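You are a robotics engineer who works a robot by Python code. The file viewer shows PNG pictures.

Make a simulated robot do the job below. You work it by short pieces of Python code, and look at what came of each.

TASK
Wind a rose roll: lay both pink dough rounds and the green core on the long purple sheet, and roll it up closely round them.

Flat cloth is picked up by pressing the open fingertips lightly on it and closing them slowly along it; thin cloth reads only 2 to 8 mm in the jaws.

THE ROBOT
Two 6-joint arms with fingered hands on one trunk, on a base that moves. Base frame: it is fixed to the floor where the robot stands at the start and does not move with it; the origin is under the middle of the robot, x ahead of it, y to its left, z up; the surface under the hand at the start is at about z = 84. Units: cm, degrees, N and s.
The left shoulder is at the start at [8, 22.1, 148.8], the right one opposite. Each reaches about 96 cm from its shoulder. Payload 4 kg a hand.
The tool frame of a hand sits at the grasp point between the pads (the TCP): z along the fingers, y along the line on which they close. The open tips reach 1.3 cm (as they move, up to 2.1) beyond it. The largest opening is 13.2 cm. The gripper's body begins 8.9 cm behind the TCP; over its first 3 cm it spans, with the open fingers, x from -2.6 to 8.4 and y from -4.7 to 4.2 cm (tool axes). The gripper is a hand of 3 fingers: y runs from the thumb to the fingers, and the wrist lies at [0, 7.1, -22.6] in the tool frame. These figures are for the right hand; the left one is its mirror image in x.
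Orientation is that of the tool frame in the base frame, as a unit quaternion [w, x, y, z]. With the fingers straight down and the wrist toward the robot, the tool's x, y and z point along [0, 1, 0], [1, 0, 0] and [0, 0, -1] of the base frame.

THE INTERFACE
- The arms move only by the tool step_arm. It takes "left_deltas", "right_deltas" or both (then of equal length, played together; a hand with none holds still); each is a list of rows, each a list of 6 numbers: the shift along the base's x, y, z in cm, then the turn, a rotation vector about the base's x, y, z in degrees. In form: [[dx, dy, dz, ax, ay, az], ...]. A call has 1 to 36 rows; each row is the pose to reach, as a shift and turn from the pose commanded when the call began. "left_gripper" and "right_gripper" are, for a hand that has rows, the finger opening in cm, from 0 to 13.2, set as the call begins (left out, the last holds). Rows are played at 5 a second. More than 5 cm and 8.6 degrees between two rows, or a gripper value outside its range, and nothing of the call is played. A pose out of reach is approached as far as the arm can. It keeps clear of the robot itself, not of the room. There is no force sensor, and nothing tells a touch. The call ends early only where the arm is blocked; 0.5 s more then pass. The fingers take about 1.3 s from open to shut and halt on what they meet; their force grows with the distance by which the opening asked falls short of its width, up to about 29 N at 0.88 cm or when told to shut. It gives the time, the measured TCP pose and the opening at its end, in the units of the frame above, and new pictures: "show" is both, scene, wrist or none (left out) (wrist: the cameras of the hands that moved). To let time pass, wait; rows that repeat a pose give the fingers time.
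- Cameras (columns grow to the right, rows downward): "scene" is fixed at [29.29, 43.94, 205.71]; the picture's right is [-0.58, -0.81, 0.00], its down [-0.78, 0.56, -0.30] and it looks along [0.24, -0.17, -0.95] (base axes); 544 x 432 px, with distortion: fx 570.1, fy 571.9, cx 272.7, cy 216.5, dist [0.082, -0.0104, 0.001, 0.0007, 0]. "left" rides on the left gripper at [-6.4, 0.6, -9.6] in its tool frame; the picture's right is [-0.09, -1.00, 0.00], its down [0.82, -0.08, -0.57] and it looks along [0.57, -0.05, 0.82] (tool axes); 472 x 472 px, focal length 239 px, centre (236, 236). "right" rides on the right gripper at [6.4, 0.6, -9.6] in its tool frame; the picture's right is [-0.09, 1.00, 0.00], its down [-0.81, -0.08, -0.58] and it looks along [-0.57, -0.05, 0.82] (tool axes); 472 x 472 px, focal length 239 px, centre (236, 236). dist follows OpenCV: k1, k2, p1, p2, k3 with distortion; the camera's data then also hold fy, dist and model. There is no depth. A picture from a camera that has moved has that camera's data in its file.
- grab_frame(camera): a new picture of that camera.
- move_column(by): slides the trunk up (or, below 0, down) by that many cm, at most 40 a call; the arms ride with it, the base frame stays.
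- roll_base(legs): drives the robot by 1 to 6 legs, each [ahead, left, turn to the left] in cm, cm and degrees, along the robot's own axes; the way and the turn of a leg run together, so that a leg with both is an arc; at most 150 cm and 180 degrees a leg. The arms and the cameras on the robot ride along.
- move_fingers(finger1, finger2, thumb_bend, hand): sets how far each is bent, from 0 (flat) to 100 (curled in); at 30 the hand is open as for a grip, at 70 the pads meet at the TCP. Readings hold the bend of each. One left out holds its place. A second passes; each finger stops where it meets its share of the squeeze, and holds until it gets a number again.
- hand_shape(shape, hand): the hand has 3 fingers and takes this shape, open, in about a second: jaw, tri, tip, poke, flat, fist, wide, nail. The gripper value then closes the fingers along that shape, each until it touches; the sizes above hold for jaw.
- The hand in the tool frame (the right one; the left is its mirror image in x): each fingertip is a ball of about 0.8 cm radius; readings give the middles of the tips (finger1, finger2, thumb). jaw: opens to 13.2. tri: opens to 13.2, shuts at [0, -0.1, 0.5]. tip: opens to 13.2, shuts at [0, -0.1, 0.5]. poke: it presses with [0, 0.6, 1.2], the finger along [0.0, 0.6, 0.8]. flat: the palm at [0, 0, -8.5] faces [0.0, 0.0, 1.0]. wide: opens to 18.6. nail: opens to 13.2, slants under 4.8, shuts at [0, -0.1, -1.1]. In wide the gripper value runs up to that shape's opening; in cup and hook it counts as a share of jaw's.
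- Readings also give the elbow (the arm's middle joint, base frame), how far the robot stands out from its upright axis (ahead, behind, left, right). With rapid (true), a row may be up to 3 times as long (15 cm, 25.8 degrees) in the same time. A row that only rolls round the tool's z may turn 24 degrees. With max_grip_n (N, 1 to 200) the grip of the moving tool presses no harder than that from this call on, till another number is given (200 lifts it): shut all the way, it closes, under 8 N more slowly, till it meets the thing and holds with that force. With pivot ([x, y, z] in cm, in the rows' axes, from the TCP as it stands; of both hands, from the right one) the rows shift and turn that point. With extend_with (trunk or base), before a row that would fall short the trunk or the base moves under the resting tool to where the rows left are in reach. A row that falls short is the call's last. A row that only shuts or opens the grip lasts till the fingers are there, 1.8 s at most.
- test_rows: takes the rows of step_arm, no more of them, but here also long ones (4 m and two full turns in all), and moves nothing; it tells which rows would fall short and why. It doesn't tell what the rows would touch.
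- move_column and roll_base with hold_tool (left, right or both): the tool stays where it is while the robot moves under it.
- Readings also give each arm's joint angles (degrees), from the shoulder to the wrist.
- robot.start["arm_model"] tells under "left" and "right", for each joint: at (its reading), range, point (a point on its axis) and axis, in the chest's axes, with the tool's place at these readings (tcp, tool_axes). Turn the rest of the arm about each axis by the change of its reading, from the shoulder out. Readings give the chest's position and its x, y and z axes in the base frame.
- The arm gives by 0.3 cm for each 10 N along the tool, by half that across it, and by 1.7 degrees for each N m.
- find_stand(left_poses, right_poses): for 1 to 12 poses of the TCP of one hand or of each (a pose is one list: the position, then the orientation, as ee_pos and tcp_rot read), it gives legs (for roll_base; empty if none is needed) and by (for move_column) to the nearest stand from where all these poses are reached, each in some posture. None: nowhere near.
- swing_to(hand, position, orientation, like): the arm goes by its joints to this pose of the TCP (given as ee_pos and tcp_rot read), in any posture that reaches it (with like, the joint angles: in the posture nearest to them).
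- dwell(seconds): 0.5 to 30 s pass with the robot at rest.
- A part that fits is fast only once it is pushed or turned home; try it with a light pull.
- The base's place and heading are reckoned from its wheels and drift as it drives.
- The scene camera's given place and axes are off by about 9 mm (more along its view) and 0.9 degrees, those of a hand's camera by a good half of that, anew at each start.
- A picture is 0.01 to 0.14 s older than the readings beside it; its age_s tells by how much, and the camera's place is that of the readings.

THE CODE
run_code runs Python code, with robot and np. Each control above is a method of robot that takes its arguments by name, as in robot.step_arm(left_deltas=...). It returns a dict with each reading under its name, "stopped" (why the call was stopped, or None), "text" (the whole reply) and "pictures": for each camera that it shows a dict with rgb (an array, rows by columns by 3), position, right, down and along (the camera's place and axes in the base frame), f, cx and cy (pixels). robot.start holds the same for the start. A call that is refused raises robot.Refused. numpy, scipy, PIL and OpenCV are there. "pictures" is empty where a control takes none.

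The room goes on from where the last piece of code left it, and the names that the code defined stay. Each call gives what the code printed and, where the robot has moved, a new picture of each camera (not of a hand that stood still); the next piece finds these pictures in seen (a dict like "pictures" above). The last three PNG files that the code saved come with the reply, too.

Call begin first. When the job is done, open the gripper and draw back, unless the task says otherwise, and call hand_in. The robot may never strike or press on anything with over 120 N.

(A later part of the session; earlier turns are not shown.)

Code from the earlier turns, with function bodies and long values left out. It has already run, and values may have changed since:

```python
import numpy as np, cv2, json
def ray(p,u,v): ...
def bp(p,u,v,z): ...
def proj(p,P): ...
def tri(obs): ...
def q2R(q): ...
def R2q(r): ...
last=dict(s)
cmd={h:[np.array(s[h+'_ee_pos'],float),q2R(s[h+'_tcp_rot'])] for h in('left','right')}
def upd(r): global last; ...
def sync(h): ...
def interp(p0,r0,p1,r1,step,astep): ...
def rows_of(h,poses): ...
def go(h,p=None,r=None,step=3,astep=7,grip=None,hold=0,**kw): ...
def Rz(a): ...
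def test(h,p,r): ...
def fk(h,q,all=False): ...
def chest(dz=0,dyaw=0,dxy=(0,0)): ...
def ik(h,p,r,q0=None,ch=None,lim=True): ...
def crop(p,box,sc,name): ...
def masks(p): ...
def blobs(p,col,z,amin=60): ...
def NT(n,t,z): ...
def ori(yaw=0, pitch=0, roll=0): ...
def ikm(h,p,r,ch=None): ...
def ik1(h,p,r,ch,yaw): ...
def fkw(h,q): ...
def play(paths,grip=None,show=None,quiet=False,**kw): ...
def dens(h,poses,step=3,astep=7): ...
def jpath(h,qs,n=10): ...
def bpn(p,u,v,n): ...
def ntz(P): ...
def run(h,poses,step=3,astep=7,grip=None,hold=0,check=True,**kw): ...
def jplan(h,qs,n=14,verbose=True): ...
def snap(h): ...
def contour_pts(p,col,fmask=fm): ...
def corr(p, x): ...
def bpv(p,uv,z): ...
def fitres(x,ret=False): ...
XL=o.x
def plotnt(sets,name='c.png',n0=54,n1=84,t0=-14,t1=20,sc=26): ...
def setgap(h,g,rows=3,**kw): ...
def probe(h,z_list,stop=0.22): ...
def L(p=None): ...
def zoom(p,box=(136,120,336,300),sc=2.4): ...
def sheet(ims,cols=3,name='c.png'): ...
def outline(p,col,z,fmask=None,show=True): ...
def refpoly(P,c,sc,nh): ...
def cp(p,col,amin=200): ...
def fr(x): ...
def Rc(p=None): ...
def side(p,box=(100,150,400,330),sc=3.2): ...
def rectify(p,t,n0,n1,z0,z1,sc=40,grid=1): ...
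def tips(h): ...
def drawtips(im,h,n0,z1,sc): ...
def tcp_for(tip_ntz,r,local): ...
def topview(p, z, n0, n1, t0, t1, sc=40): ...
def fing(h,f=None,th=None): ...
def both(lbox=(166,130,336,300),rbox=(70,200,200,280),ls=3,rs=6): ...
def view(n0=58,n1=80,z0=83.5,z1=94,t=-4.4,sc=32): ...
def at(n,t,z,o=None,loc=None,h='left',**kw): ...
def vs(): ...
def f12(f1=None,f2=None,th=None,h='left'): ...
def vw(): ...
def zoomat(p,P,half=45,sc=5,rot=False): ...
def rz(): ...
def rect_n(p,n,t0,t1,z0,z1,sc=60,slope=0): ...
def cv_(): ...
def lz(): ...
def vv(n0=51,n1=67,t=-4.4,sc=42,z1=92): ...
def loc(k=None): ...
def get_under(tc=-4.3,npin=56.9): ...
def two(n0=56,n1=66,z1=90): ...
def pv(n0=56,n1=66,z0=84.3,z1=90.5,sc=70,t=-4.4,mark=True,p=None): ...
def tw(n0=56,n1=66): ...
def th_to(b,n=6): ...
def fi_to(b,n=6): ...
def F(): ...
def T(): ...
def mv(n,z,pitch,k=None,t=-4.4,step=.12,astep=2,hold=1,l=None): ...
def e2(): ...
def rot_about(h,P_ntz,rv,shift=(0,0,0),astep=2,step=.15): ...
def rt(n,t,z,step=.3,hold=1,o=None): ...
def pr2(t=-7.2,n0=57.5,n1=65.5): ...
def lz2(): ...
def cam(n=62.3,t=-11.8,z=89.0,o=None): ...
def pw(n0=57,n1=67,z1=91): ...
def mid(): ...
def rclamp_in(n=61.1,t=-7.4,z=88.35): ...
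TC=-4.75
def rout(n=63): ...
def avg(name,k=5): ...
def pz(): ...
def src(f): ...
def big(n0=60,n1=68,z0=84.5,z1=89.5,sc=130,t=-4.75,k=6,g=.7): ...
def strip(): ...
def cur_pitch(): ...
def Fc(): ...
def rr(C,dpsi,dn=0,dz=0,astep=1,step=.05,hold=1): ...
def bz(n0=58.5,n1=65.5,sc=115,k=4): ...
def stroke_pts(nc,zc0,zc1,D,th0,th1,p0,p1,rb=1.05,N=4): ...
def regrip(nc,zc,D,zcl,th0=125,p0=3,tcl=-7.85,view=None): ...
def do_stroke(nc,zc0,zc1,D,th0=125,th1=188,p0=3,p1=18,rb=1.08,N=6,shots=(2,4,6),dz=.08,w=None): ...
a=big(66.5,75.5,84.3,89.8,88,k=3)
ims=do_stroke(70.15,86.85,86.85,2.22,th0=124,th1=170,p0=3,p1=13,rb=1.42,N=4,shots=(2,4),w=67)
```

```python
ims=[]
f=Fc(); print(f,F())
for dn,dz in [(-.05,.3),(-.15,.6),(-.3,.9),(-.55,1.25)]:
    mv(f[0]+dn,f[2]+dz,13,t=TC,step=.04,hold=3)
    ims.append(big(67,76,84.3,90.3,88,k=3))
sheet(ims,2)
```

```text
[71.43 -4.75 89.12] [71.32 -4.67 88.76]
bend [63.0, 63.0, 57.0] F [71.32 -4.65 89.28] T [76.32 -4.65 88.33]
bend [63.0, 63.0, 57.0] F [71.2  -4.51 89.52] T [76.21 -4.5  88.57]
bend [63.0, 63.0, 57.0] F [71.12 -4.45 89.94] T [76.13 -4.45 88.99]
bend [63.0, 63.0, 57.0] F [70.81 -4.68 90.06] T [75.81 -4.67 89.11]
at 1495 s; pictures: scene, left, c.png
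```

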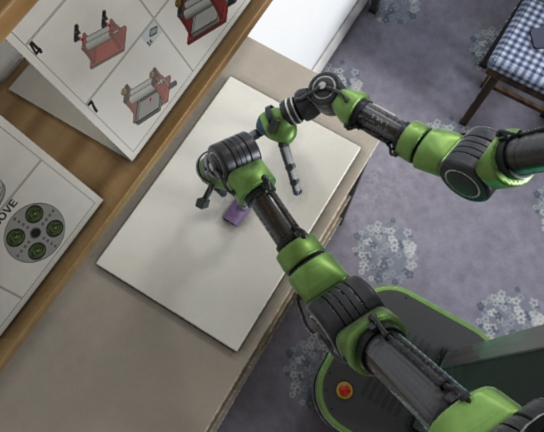

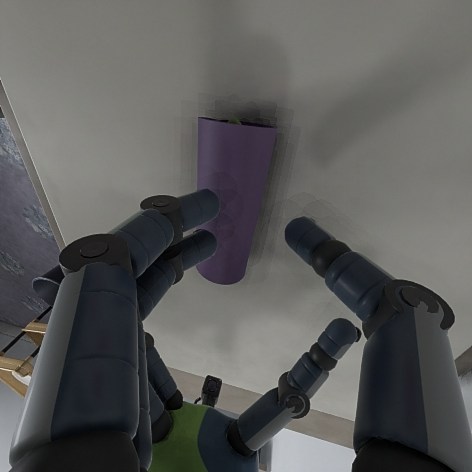

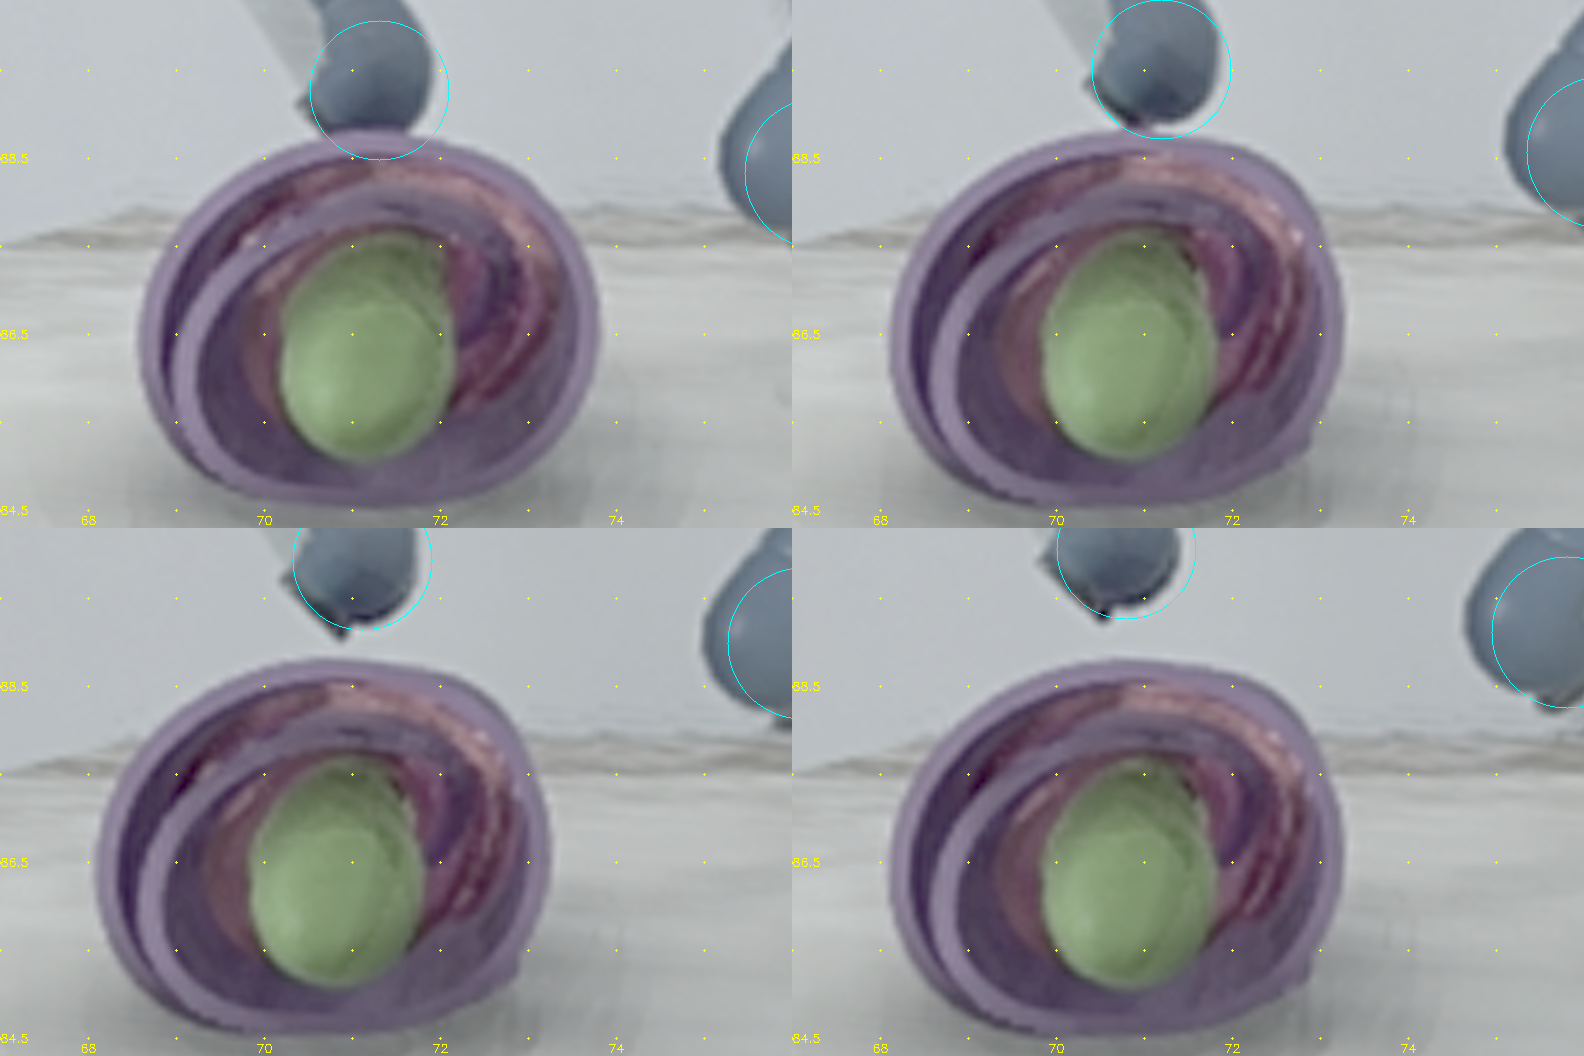

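```python
a=big(67,76,84.3,90.3,88,k=4)
upd(robot.dwell(seconds=25))
b=big(67,76,84.3,90.3,88,k=4)
p=corr(avg('left',4),XL)
sheet([a,b,topview(p,87,66,77,-12,2,sc=38)],2)
```

```text
at 1520 s; pictures: scene, c.png
```

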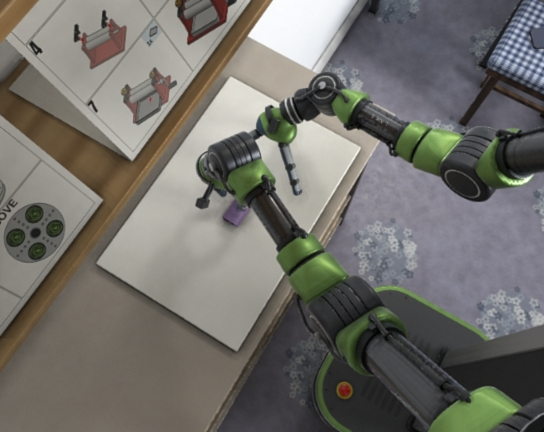

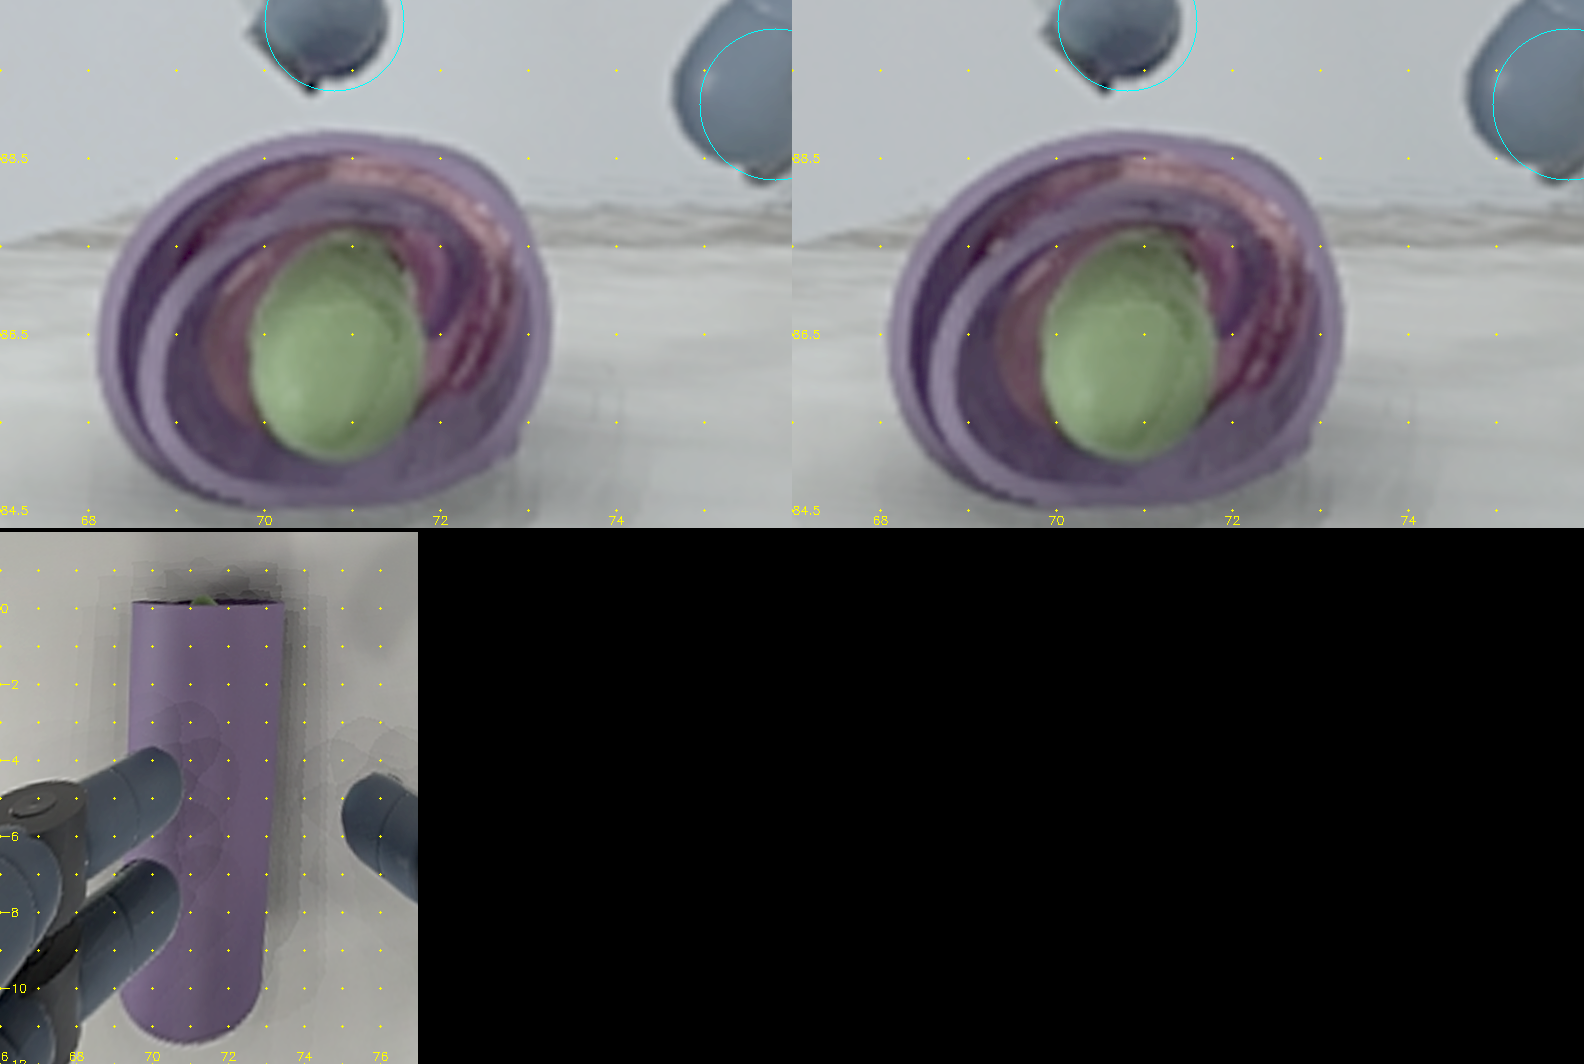

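```python
mv(70.0,93.0,8,t=TC,step=.4)
mv(66.5,94.5,0,t=TC+1.0,step=.6)
go('left',grip=13.2,hold=7,quiet=True)
p=corr(avg('left',5),XL)
a=topview(p,87,65,78,-12,3,sc=45)
b=big(67,76,84.3,90.3,88,k=4)
print(tips('left').ravel())
sheet([a,b],2)
```

```text
bend [63.0, 63.0, 57.0] F [69.98 -4.62 92.76] T [75.05 -4.62 92.23]
bend [63.0, 63.0, 57.0] F [66.41 -3.63 94.24] T [71.5  -3.62 94.45]
[61.04 -2.44 94.34 61.02 -4.84 94.23 75.88 -3.74 94.37]
at 1526 s; pictures: scene, left, c.png
```

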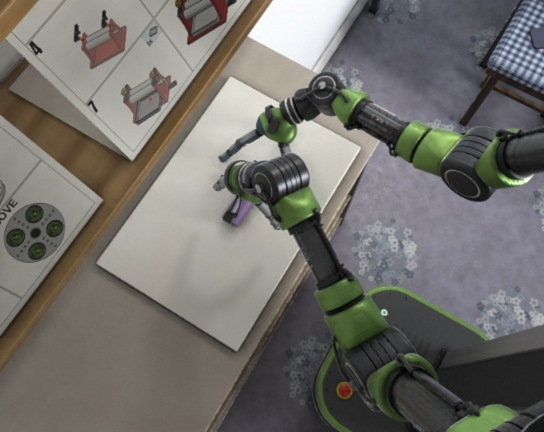

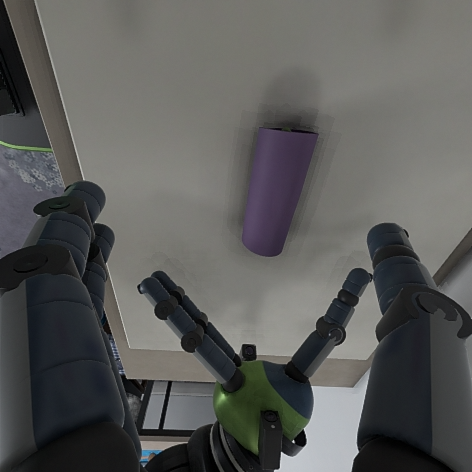

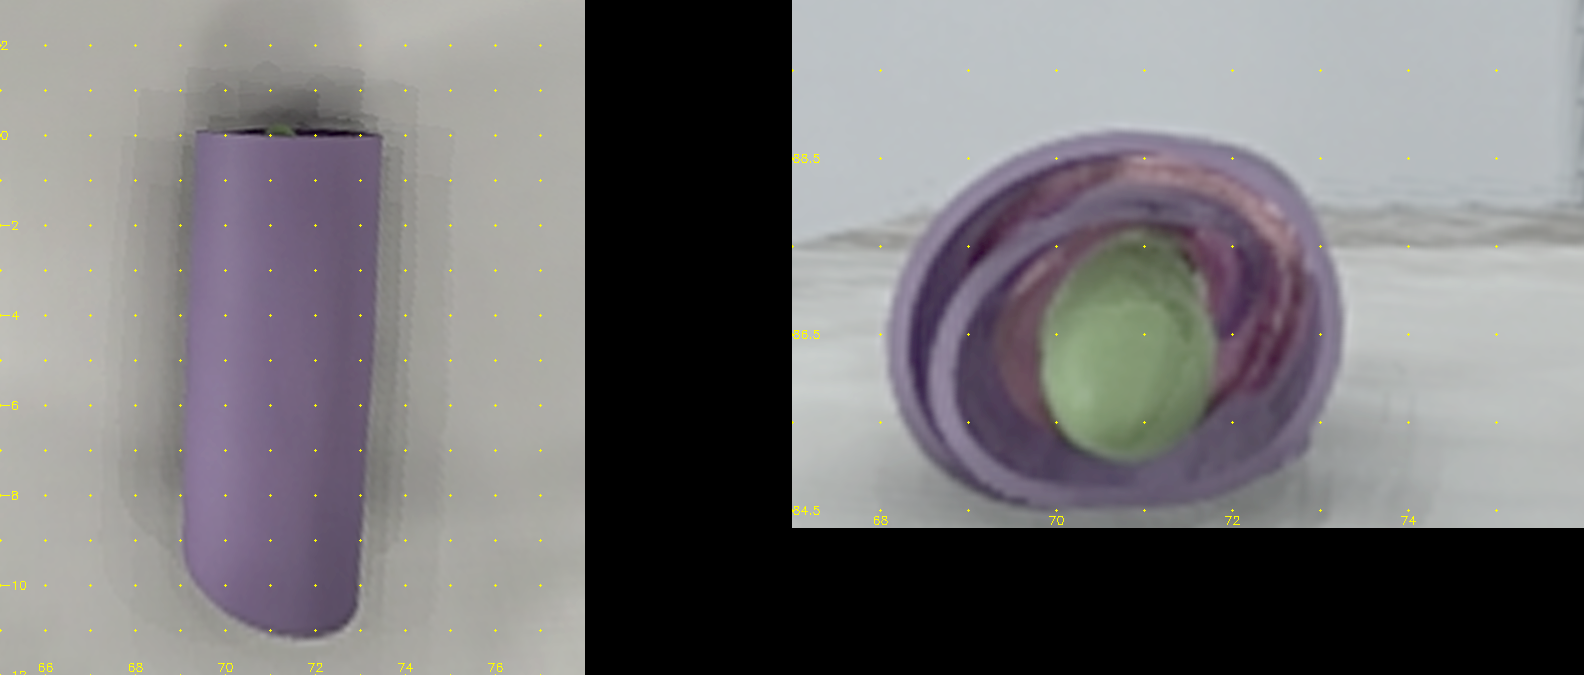

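```python
p0,r0=cmd['left']; c=ntz(p0)
run('left',[(NT(69.5,8.0,93.0),r0)],step=1.2,astep=3,hold=2,quiet=True)
p=corr(avg('left',6),XL)
im=pv(67,76,84.3,90.3,88,t=0.0,mark=False,p=p); im=np.clip(255*(im/255.)**.75,0,255).astype(np.uint8)
p1,r1=cmd['right']; c1=ntz(p1); print(c1)
run('right',[(NT(c1[0]-1,c1[1]-5,c1[2]+5),r1),(NT(58,-26,101),r1)],step=1.5,astep=3,hold=1,quiet=True)
sheet([im,zoom(p,(176,200,336,380),3)],2)
```

```text
[ 72.  -11.8  89. ]
at 1532 s; pictures: scene, right, left, c.png
```

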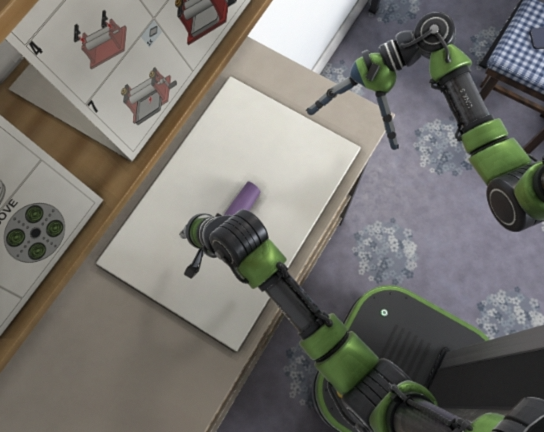

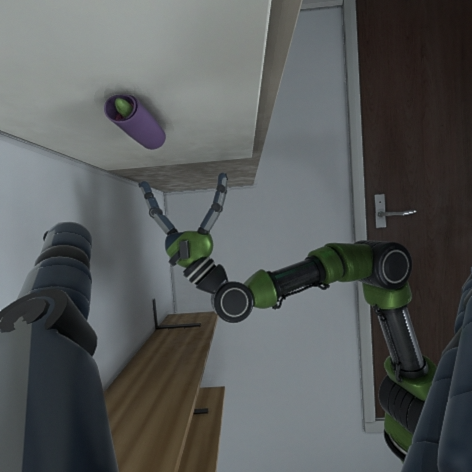

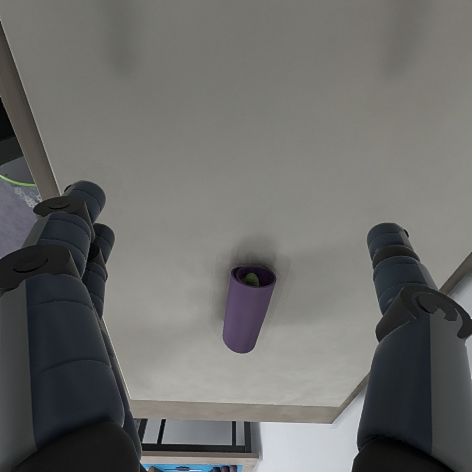

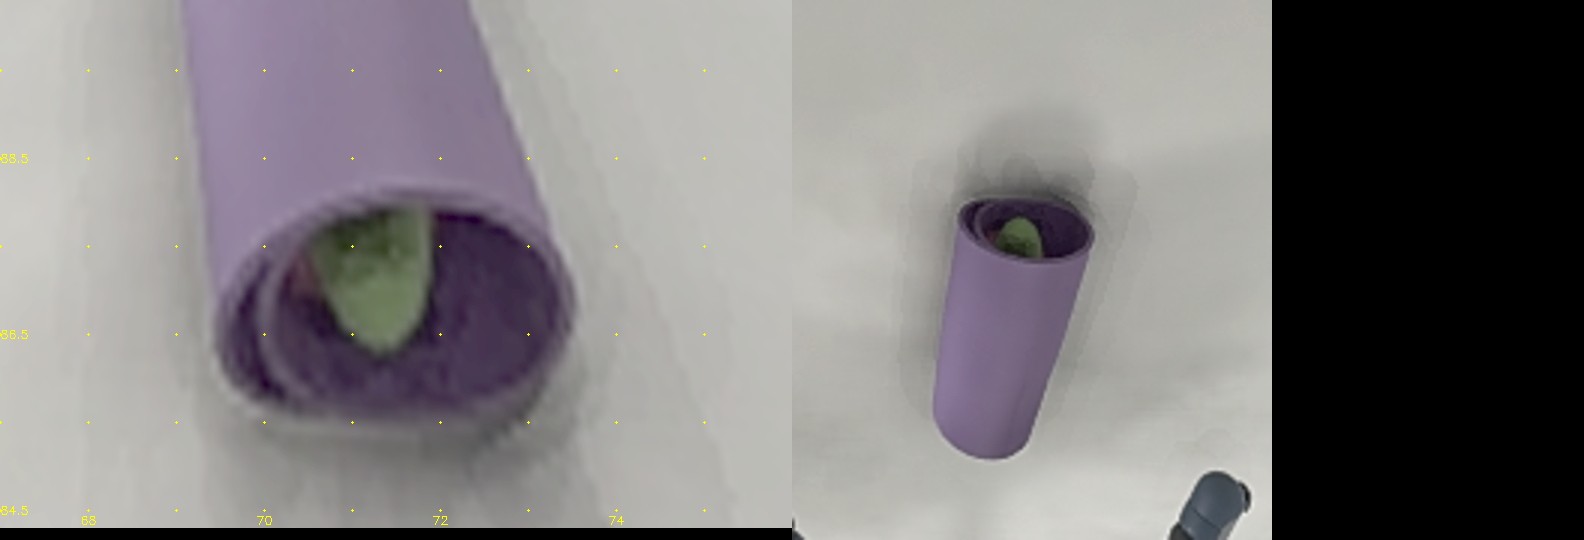

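```python
p0,r0=cmd['left']
run('left',[(NT(62,14,97),r0),(NT(52,22,104),r0)],step=1.5,astep=3,hold=1,quiet=True)
go('right',grip=13.2,hold=7,quiet=True)
a=Rc(); s0=robot.grab_frame(camera='scene')['pictures']['scene']
upd(robot.dwell(seconds=30))
b=Rc(); s1=robot.grab_frame(camera='scene')['pictures']['scene']
print(tips('left').ravel(),tips('right').ravel(),last['left_finger_gap'],last['right_finger_gap'])
sheet([zoom(a,(80,70,200,170),5),zoom(b,(80,70,200,170),5),zoom(s0,(190,160,290,240),6),zoom(s1,(190,160,290,240),6)],2)
```

```text
Traceback (most recent call last):
  File "code245", line 2, in <module>
    run('left',[(NT(62,14,97),r0),(NT(52,22,104),r0)],step=1.5,astep=3,hold=1,quiet=True)
    ~~~^^^^^^^^^^^^^^^^^^^^^^^^^^^^^^^^^^^^^^^^^^^^^^^^^^^^^^^^^^^^^^^^^^^^^^^^^^^^^^^^^^
  File "code17", line 7, in run
    if 'every row is in reach' not in tx: raise RuntimeError(tx)
                                          ^^^^^^^^^^^^^^^^^^^^^^
RuntimeError: left hand would fall short: row 12, 13, 14, 15, 16, 17, 18, 19 (row 12: joint 6 at its end (1 is at the shoulder); short by 0.8 cm and 0.0 degrees; no clear posture reaches the last pose from here; it does with the base 7.1 cm ahead and 7.1 to the left; it does with the tool turned by [-6.0, -14.0, 0.0] degrees about the base axes; with extend_with the robot looks for a place from which the rows are in reach)
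left fingertips at the last pose, as now bent (base frame): [[31.9, 38.9, 103.3], [32.8, 36.7, 103.3], [46.1, 43.5, 103.4]]
at 1532 s; pictures: scene
```

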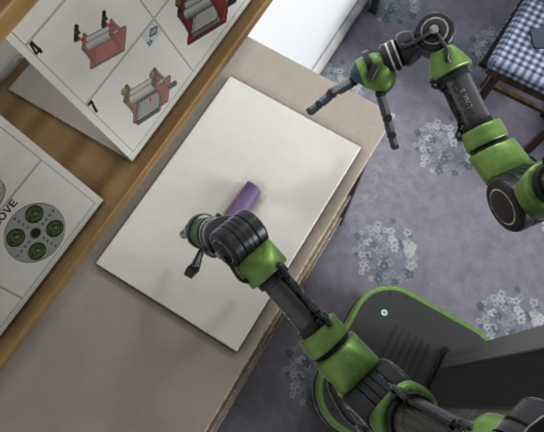

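```python
p0,r0=cmd['left']
for pt in (-18,-25,-12):
    try:
        run('left',[(NT(63,14,98),ori(-180,pt/2)),(NT(56,22,104),ori(-180,pt))],step=1.5,astep=3,hold=1,quiet=True); print('ok',pt); break
    except RuntimeError as e: print(pt,str(e)[:200])
go('right',grip=13.2,hold=7,quiet=True)
a=Rc(); s0=robot.grab_frame(camera='scene')['pictures']['scene']
upd(robot.dwell(seconds=30))
b=Rc(); s1=robot.grab_frame(camera='scene')['pictures']['scene']
print(tips('left').ravel(),tips('right').ravel(),last['left_finger_gap'],last['right_finger_gap'])
sheet([zoom(a,(80,70,200,170),5),zoom(b,(80,70,200,170),5),zoom(s0,(190,160,290,240),6),zoom(s1,(190,160,290,240),6)],2)
```

```text
-18 left hand would fall short: row 13, 14, 15, 16, 17, 18 (row 13: joint 6 at its end (1 is at the shoulder); short by 0.8 cm and 1.0 degrees; no clear posture reaches the last pose from here; it does wi
-25 left hand would fall short: row 14, 15, 16, 17, 18 (row 14: joint 6 at its end (1 is at the shoulder); short by 0.9 cm and 1.0 degrees; no clear posture reaches the last pose from here; it does with t
-12 left hand would fall short: row 13, 14, 15, 16, 17, 18 (row 13: joint 6 at its end (1 is at the shoulder); short by 1.5 cm and 1.0 degrees; no clear posture reaches the last pose from here; it does wi
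[62.23  9.3  92.39 62.21  6.9  92.29 77.07  8.03 92.43] [ 50.79 -26.26  99.62  50.69 -25.   101.67  65.78 -25.75 100.71] 13.14 13.17
at 1564 s; pictures: scene, right, c.png
```

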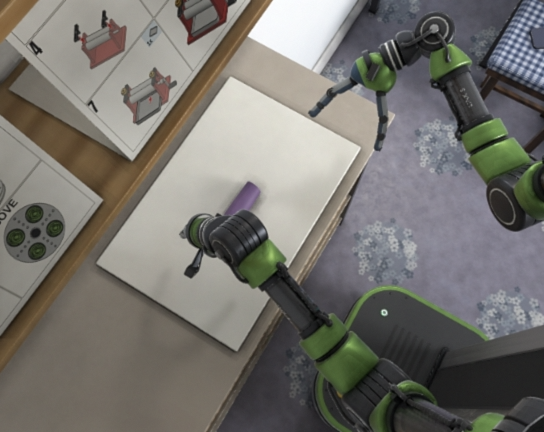

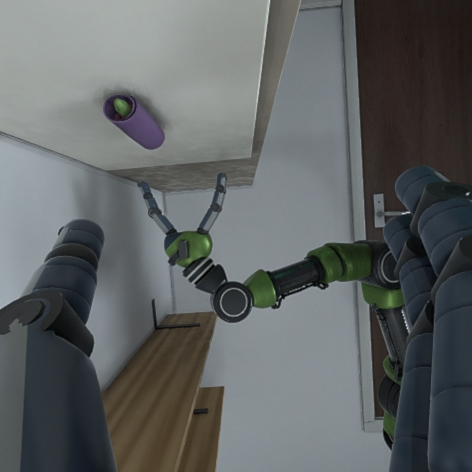

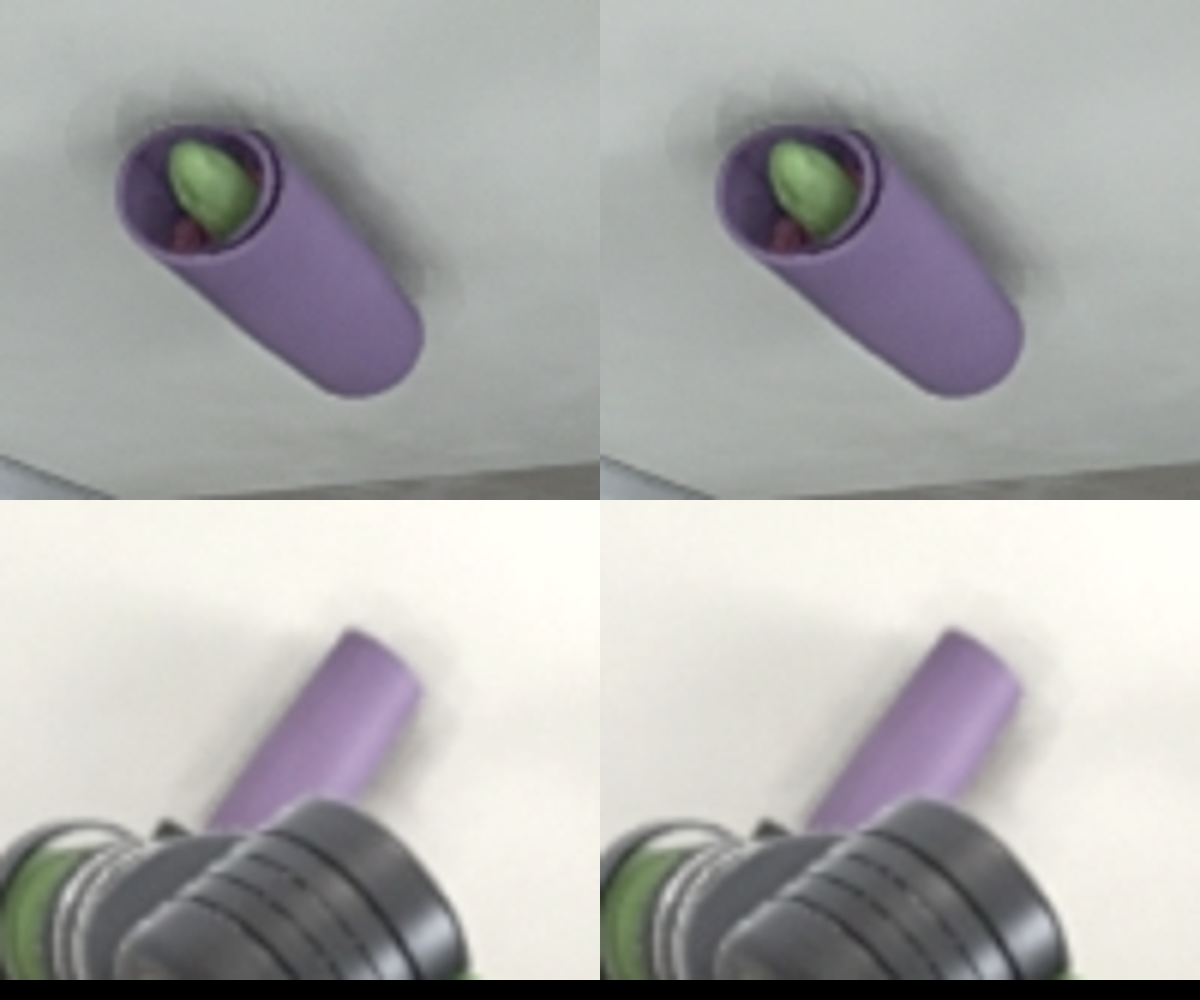

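```python
print(last['left_joint angles'])
done=False
for yaw in (-150,-210,-135,-225):
    for pt in (0,-15):
        try:
            run('left',[(NT(63,14,98),ori((yaw-180)/2,pt/2)),(NT(55,22,103),ori(yaw,pt))],step=1.5,astep=3,hold=1,quiet=True); print('ok',yaw,pt); done=True; break
        except RuntimeError as e: print(yaw,pt,str(e)[:140])
    if done: break
upd(robot.dwell(seconds=5))
print(tips('left').ravel(),tips('right').ravel())
b=Rc(); s1=robot.grab_frame(camera='scene')['pictures']['scene']
sheet([zoom(b,(80,70,200,170),5),zoom(s1,(190,160,290,240),6)],2)
```

```text
[-17.9, 9.4, 0.0, 92.2, -12.9, -63.5, -160.3]
ok -150 0
[ 47.9   19.43 102.34  49.08  17.34 102.24  61.42  25.71 102.44] [ 50.79 -26.23  99.62  50.68 -24.97 101.67  65.77 -25.72 100.71]
at 1573 s; pictures: scene, left, c.png
```

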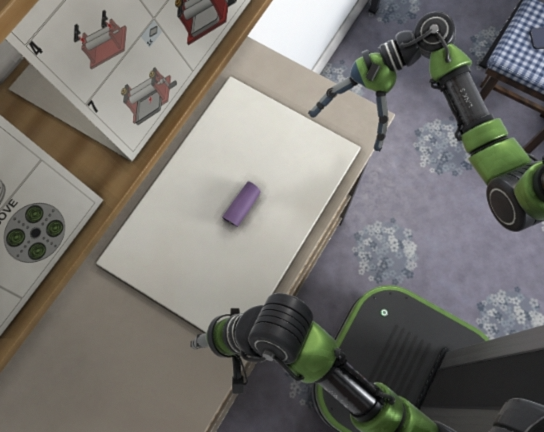

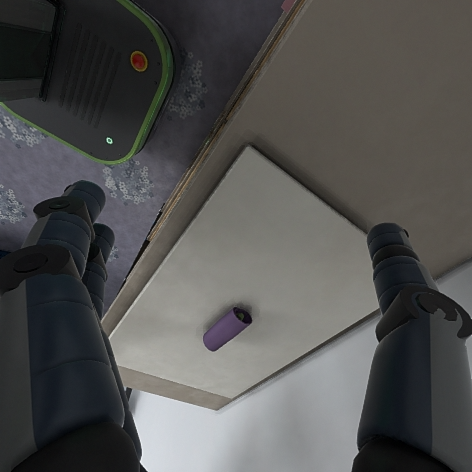

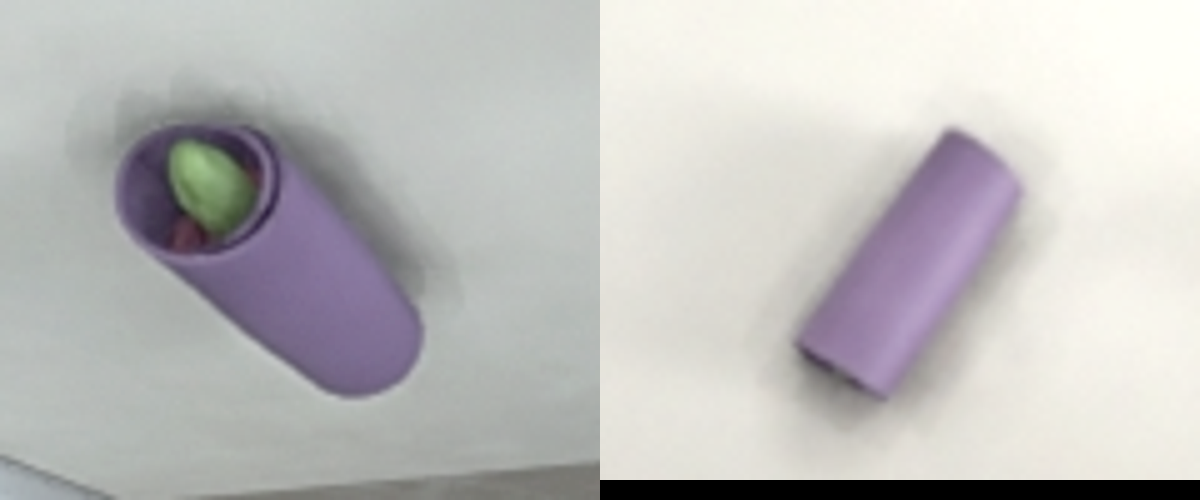

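Request:
hand_in()

```text
Handed in.
```

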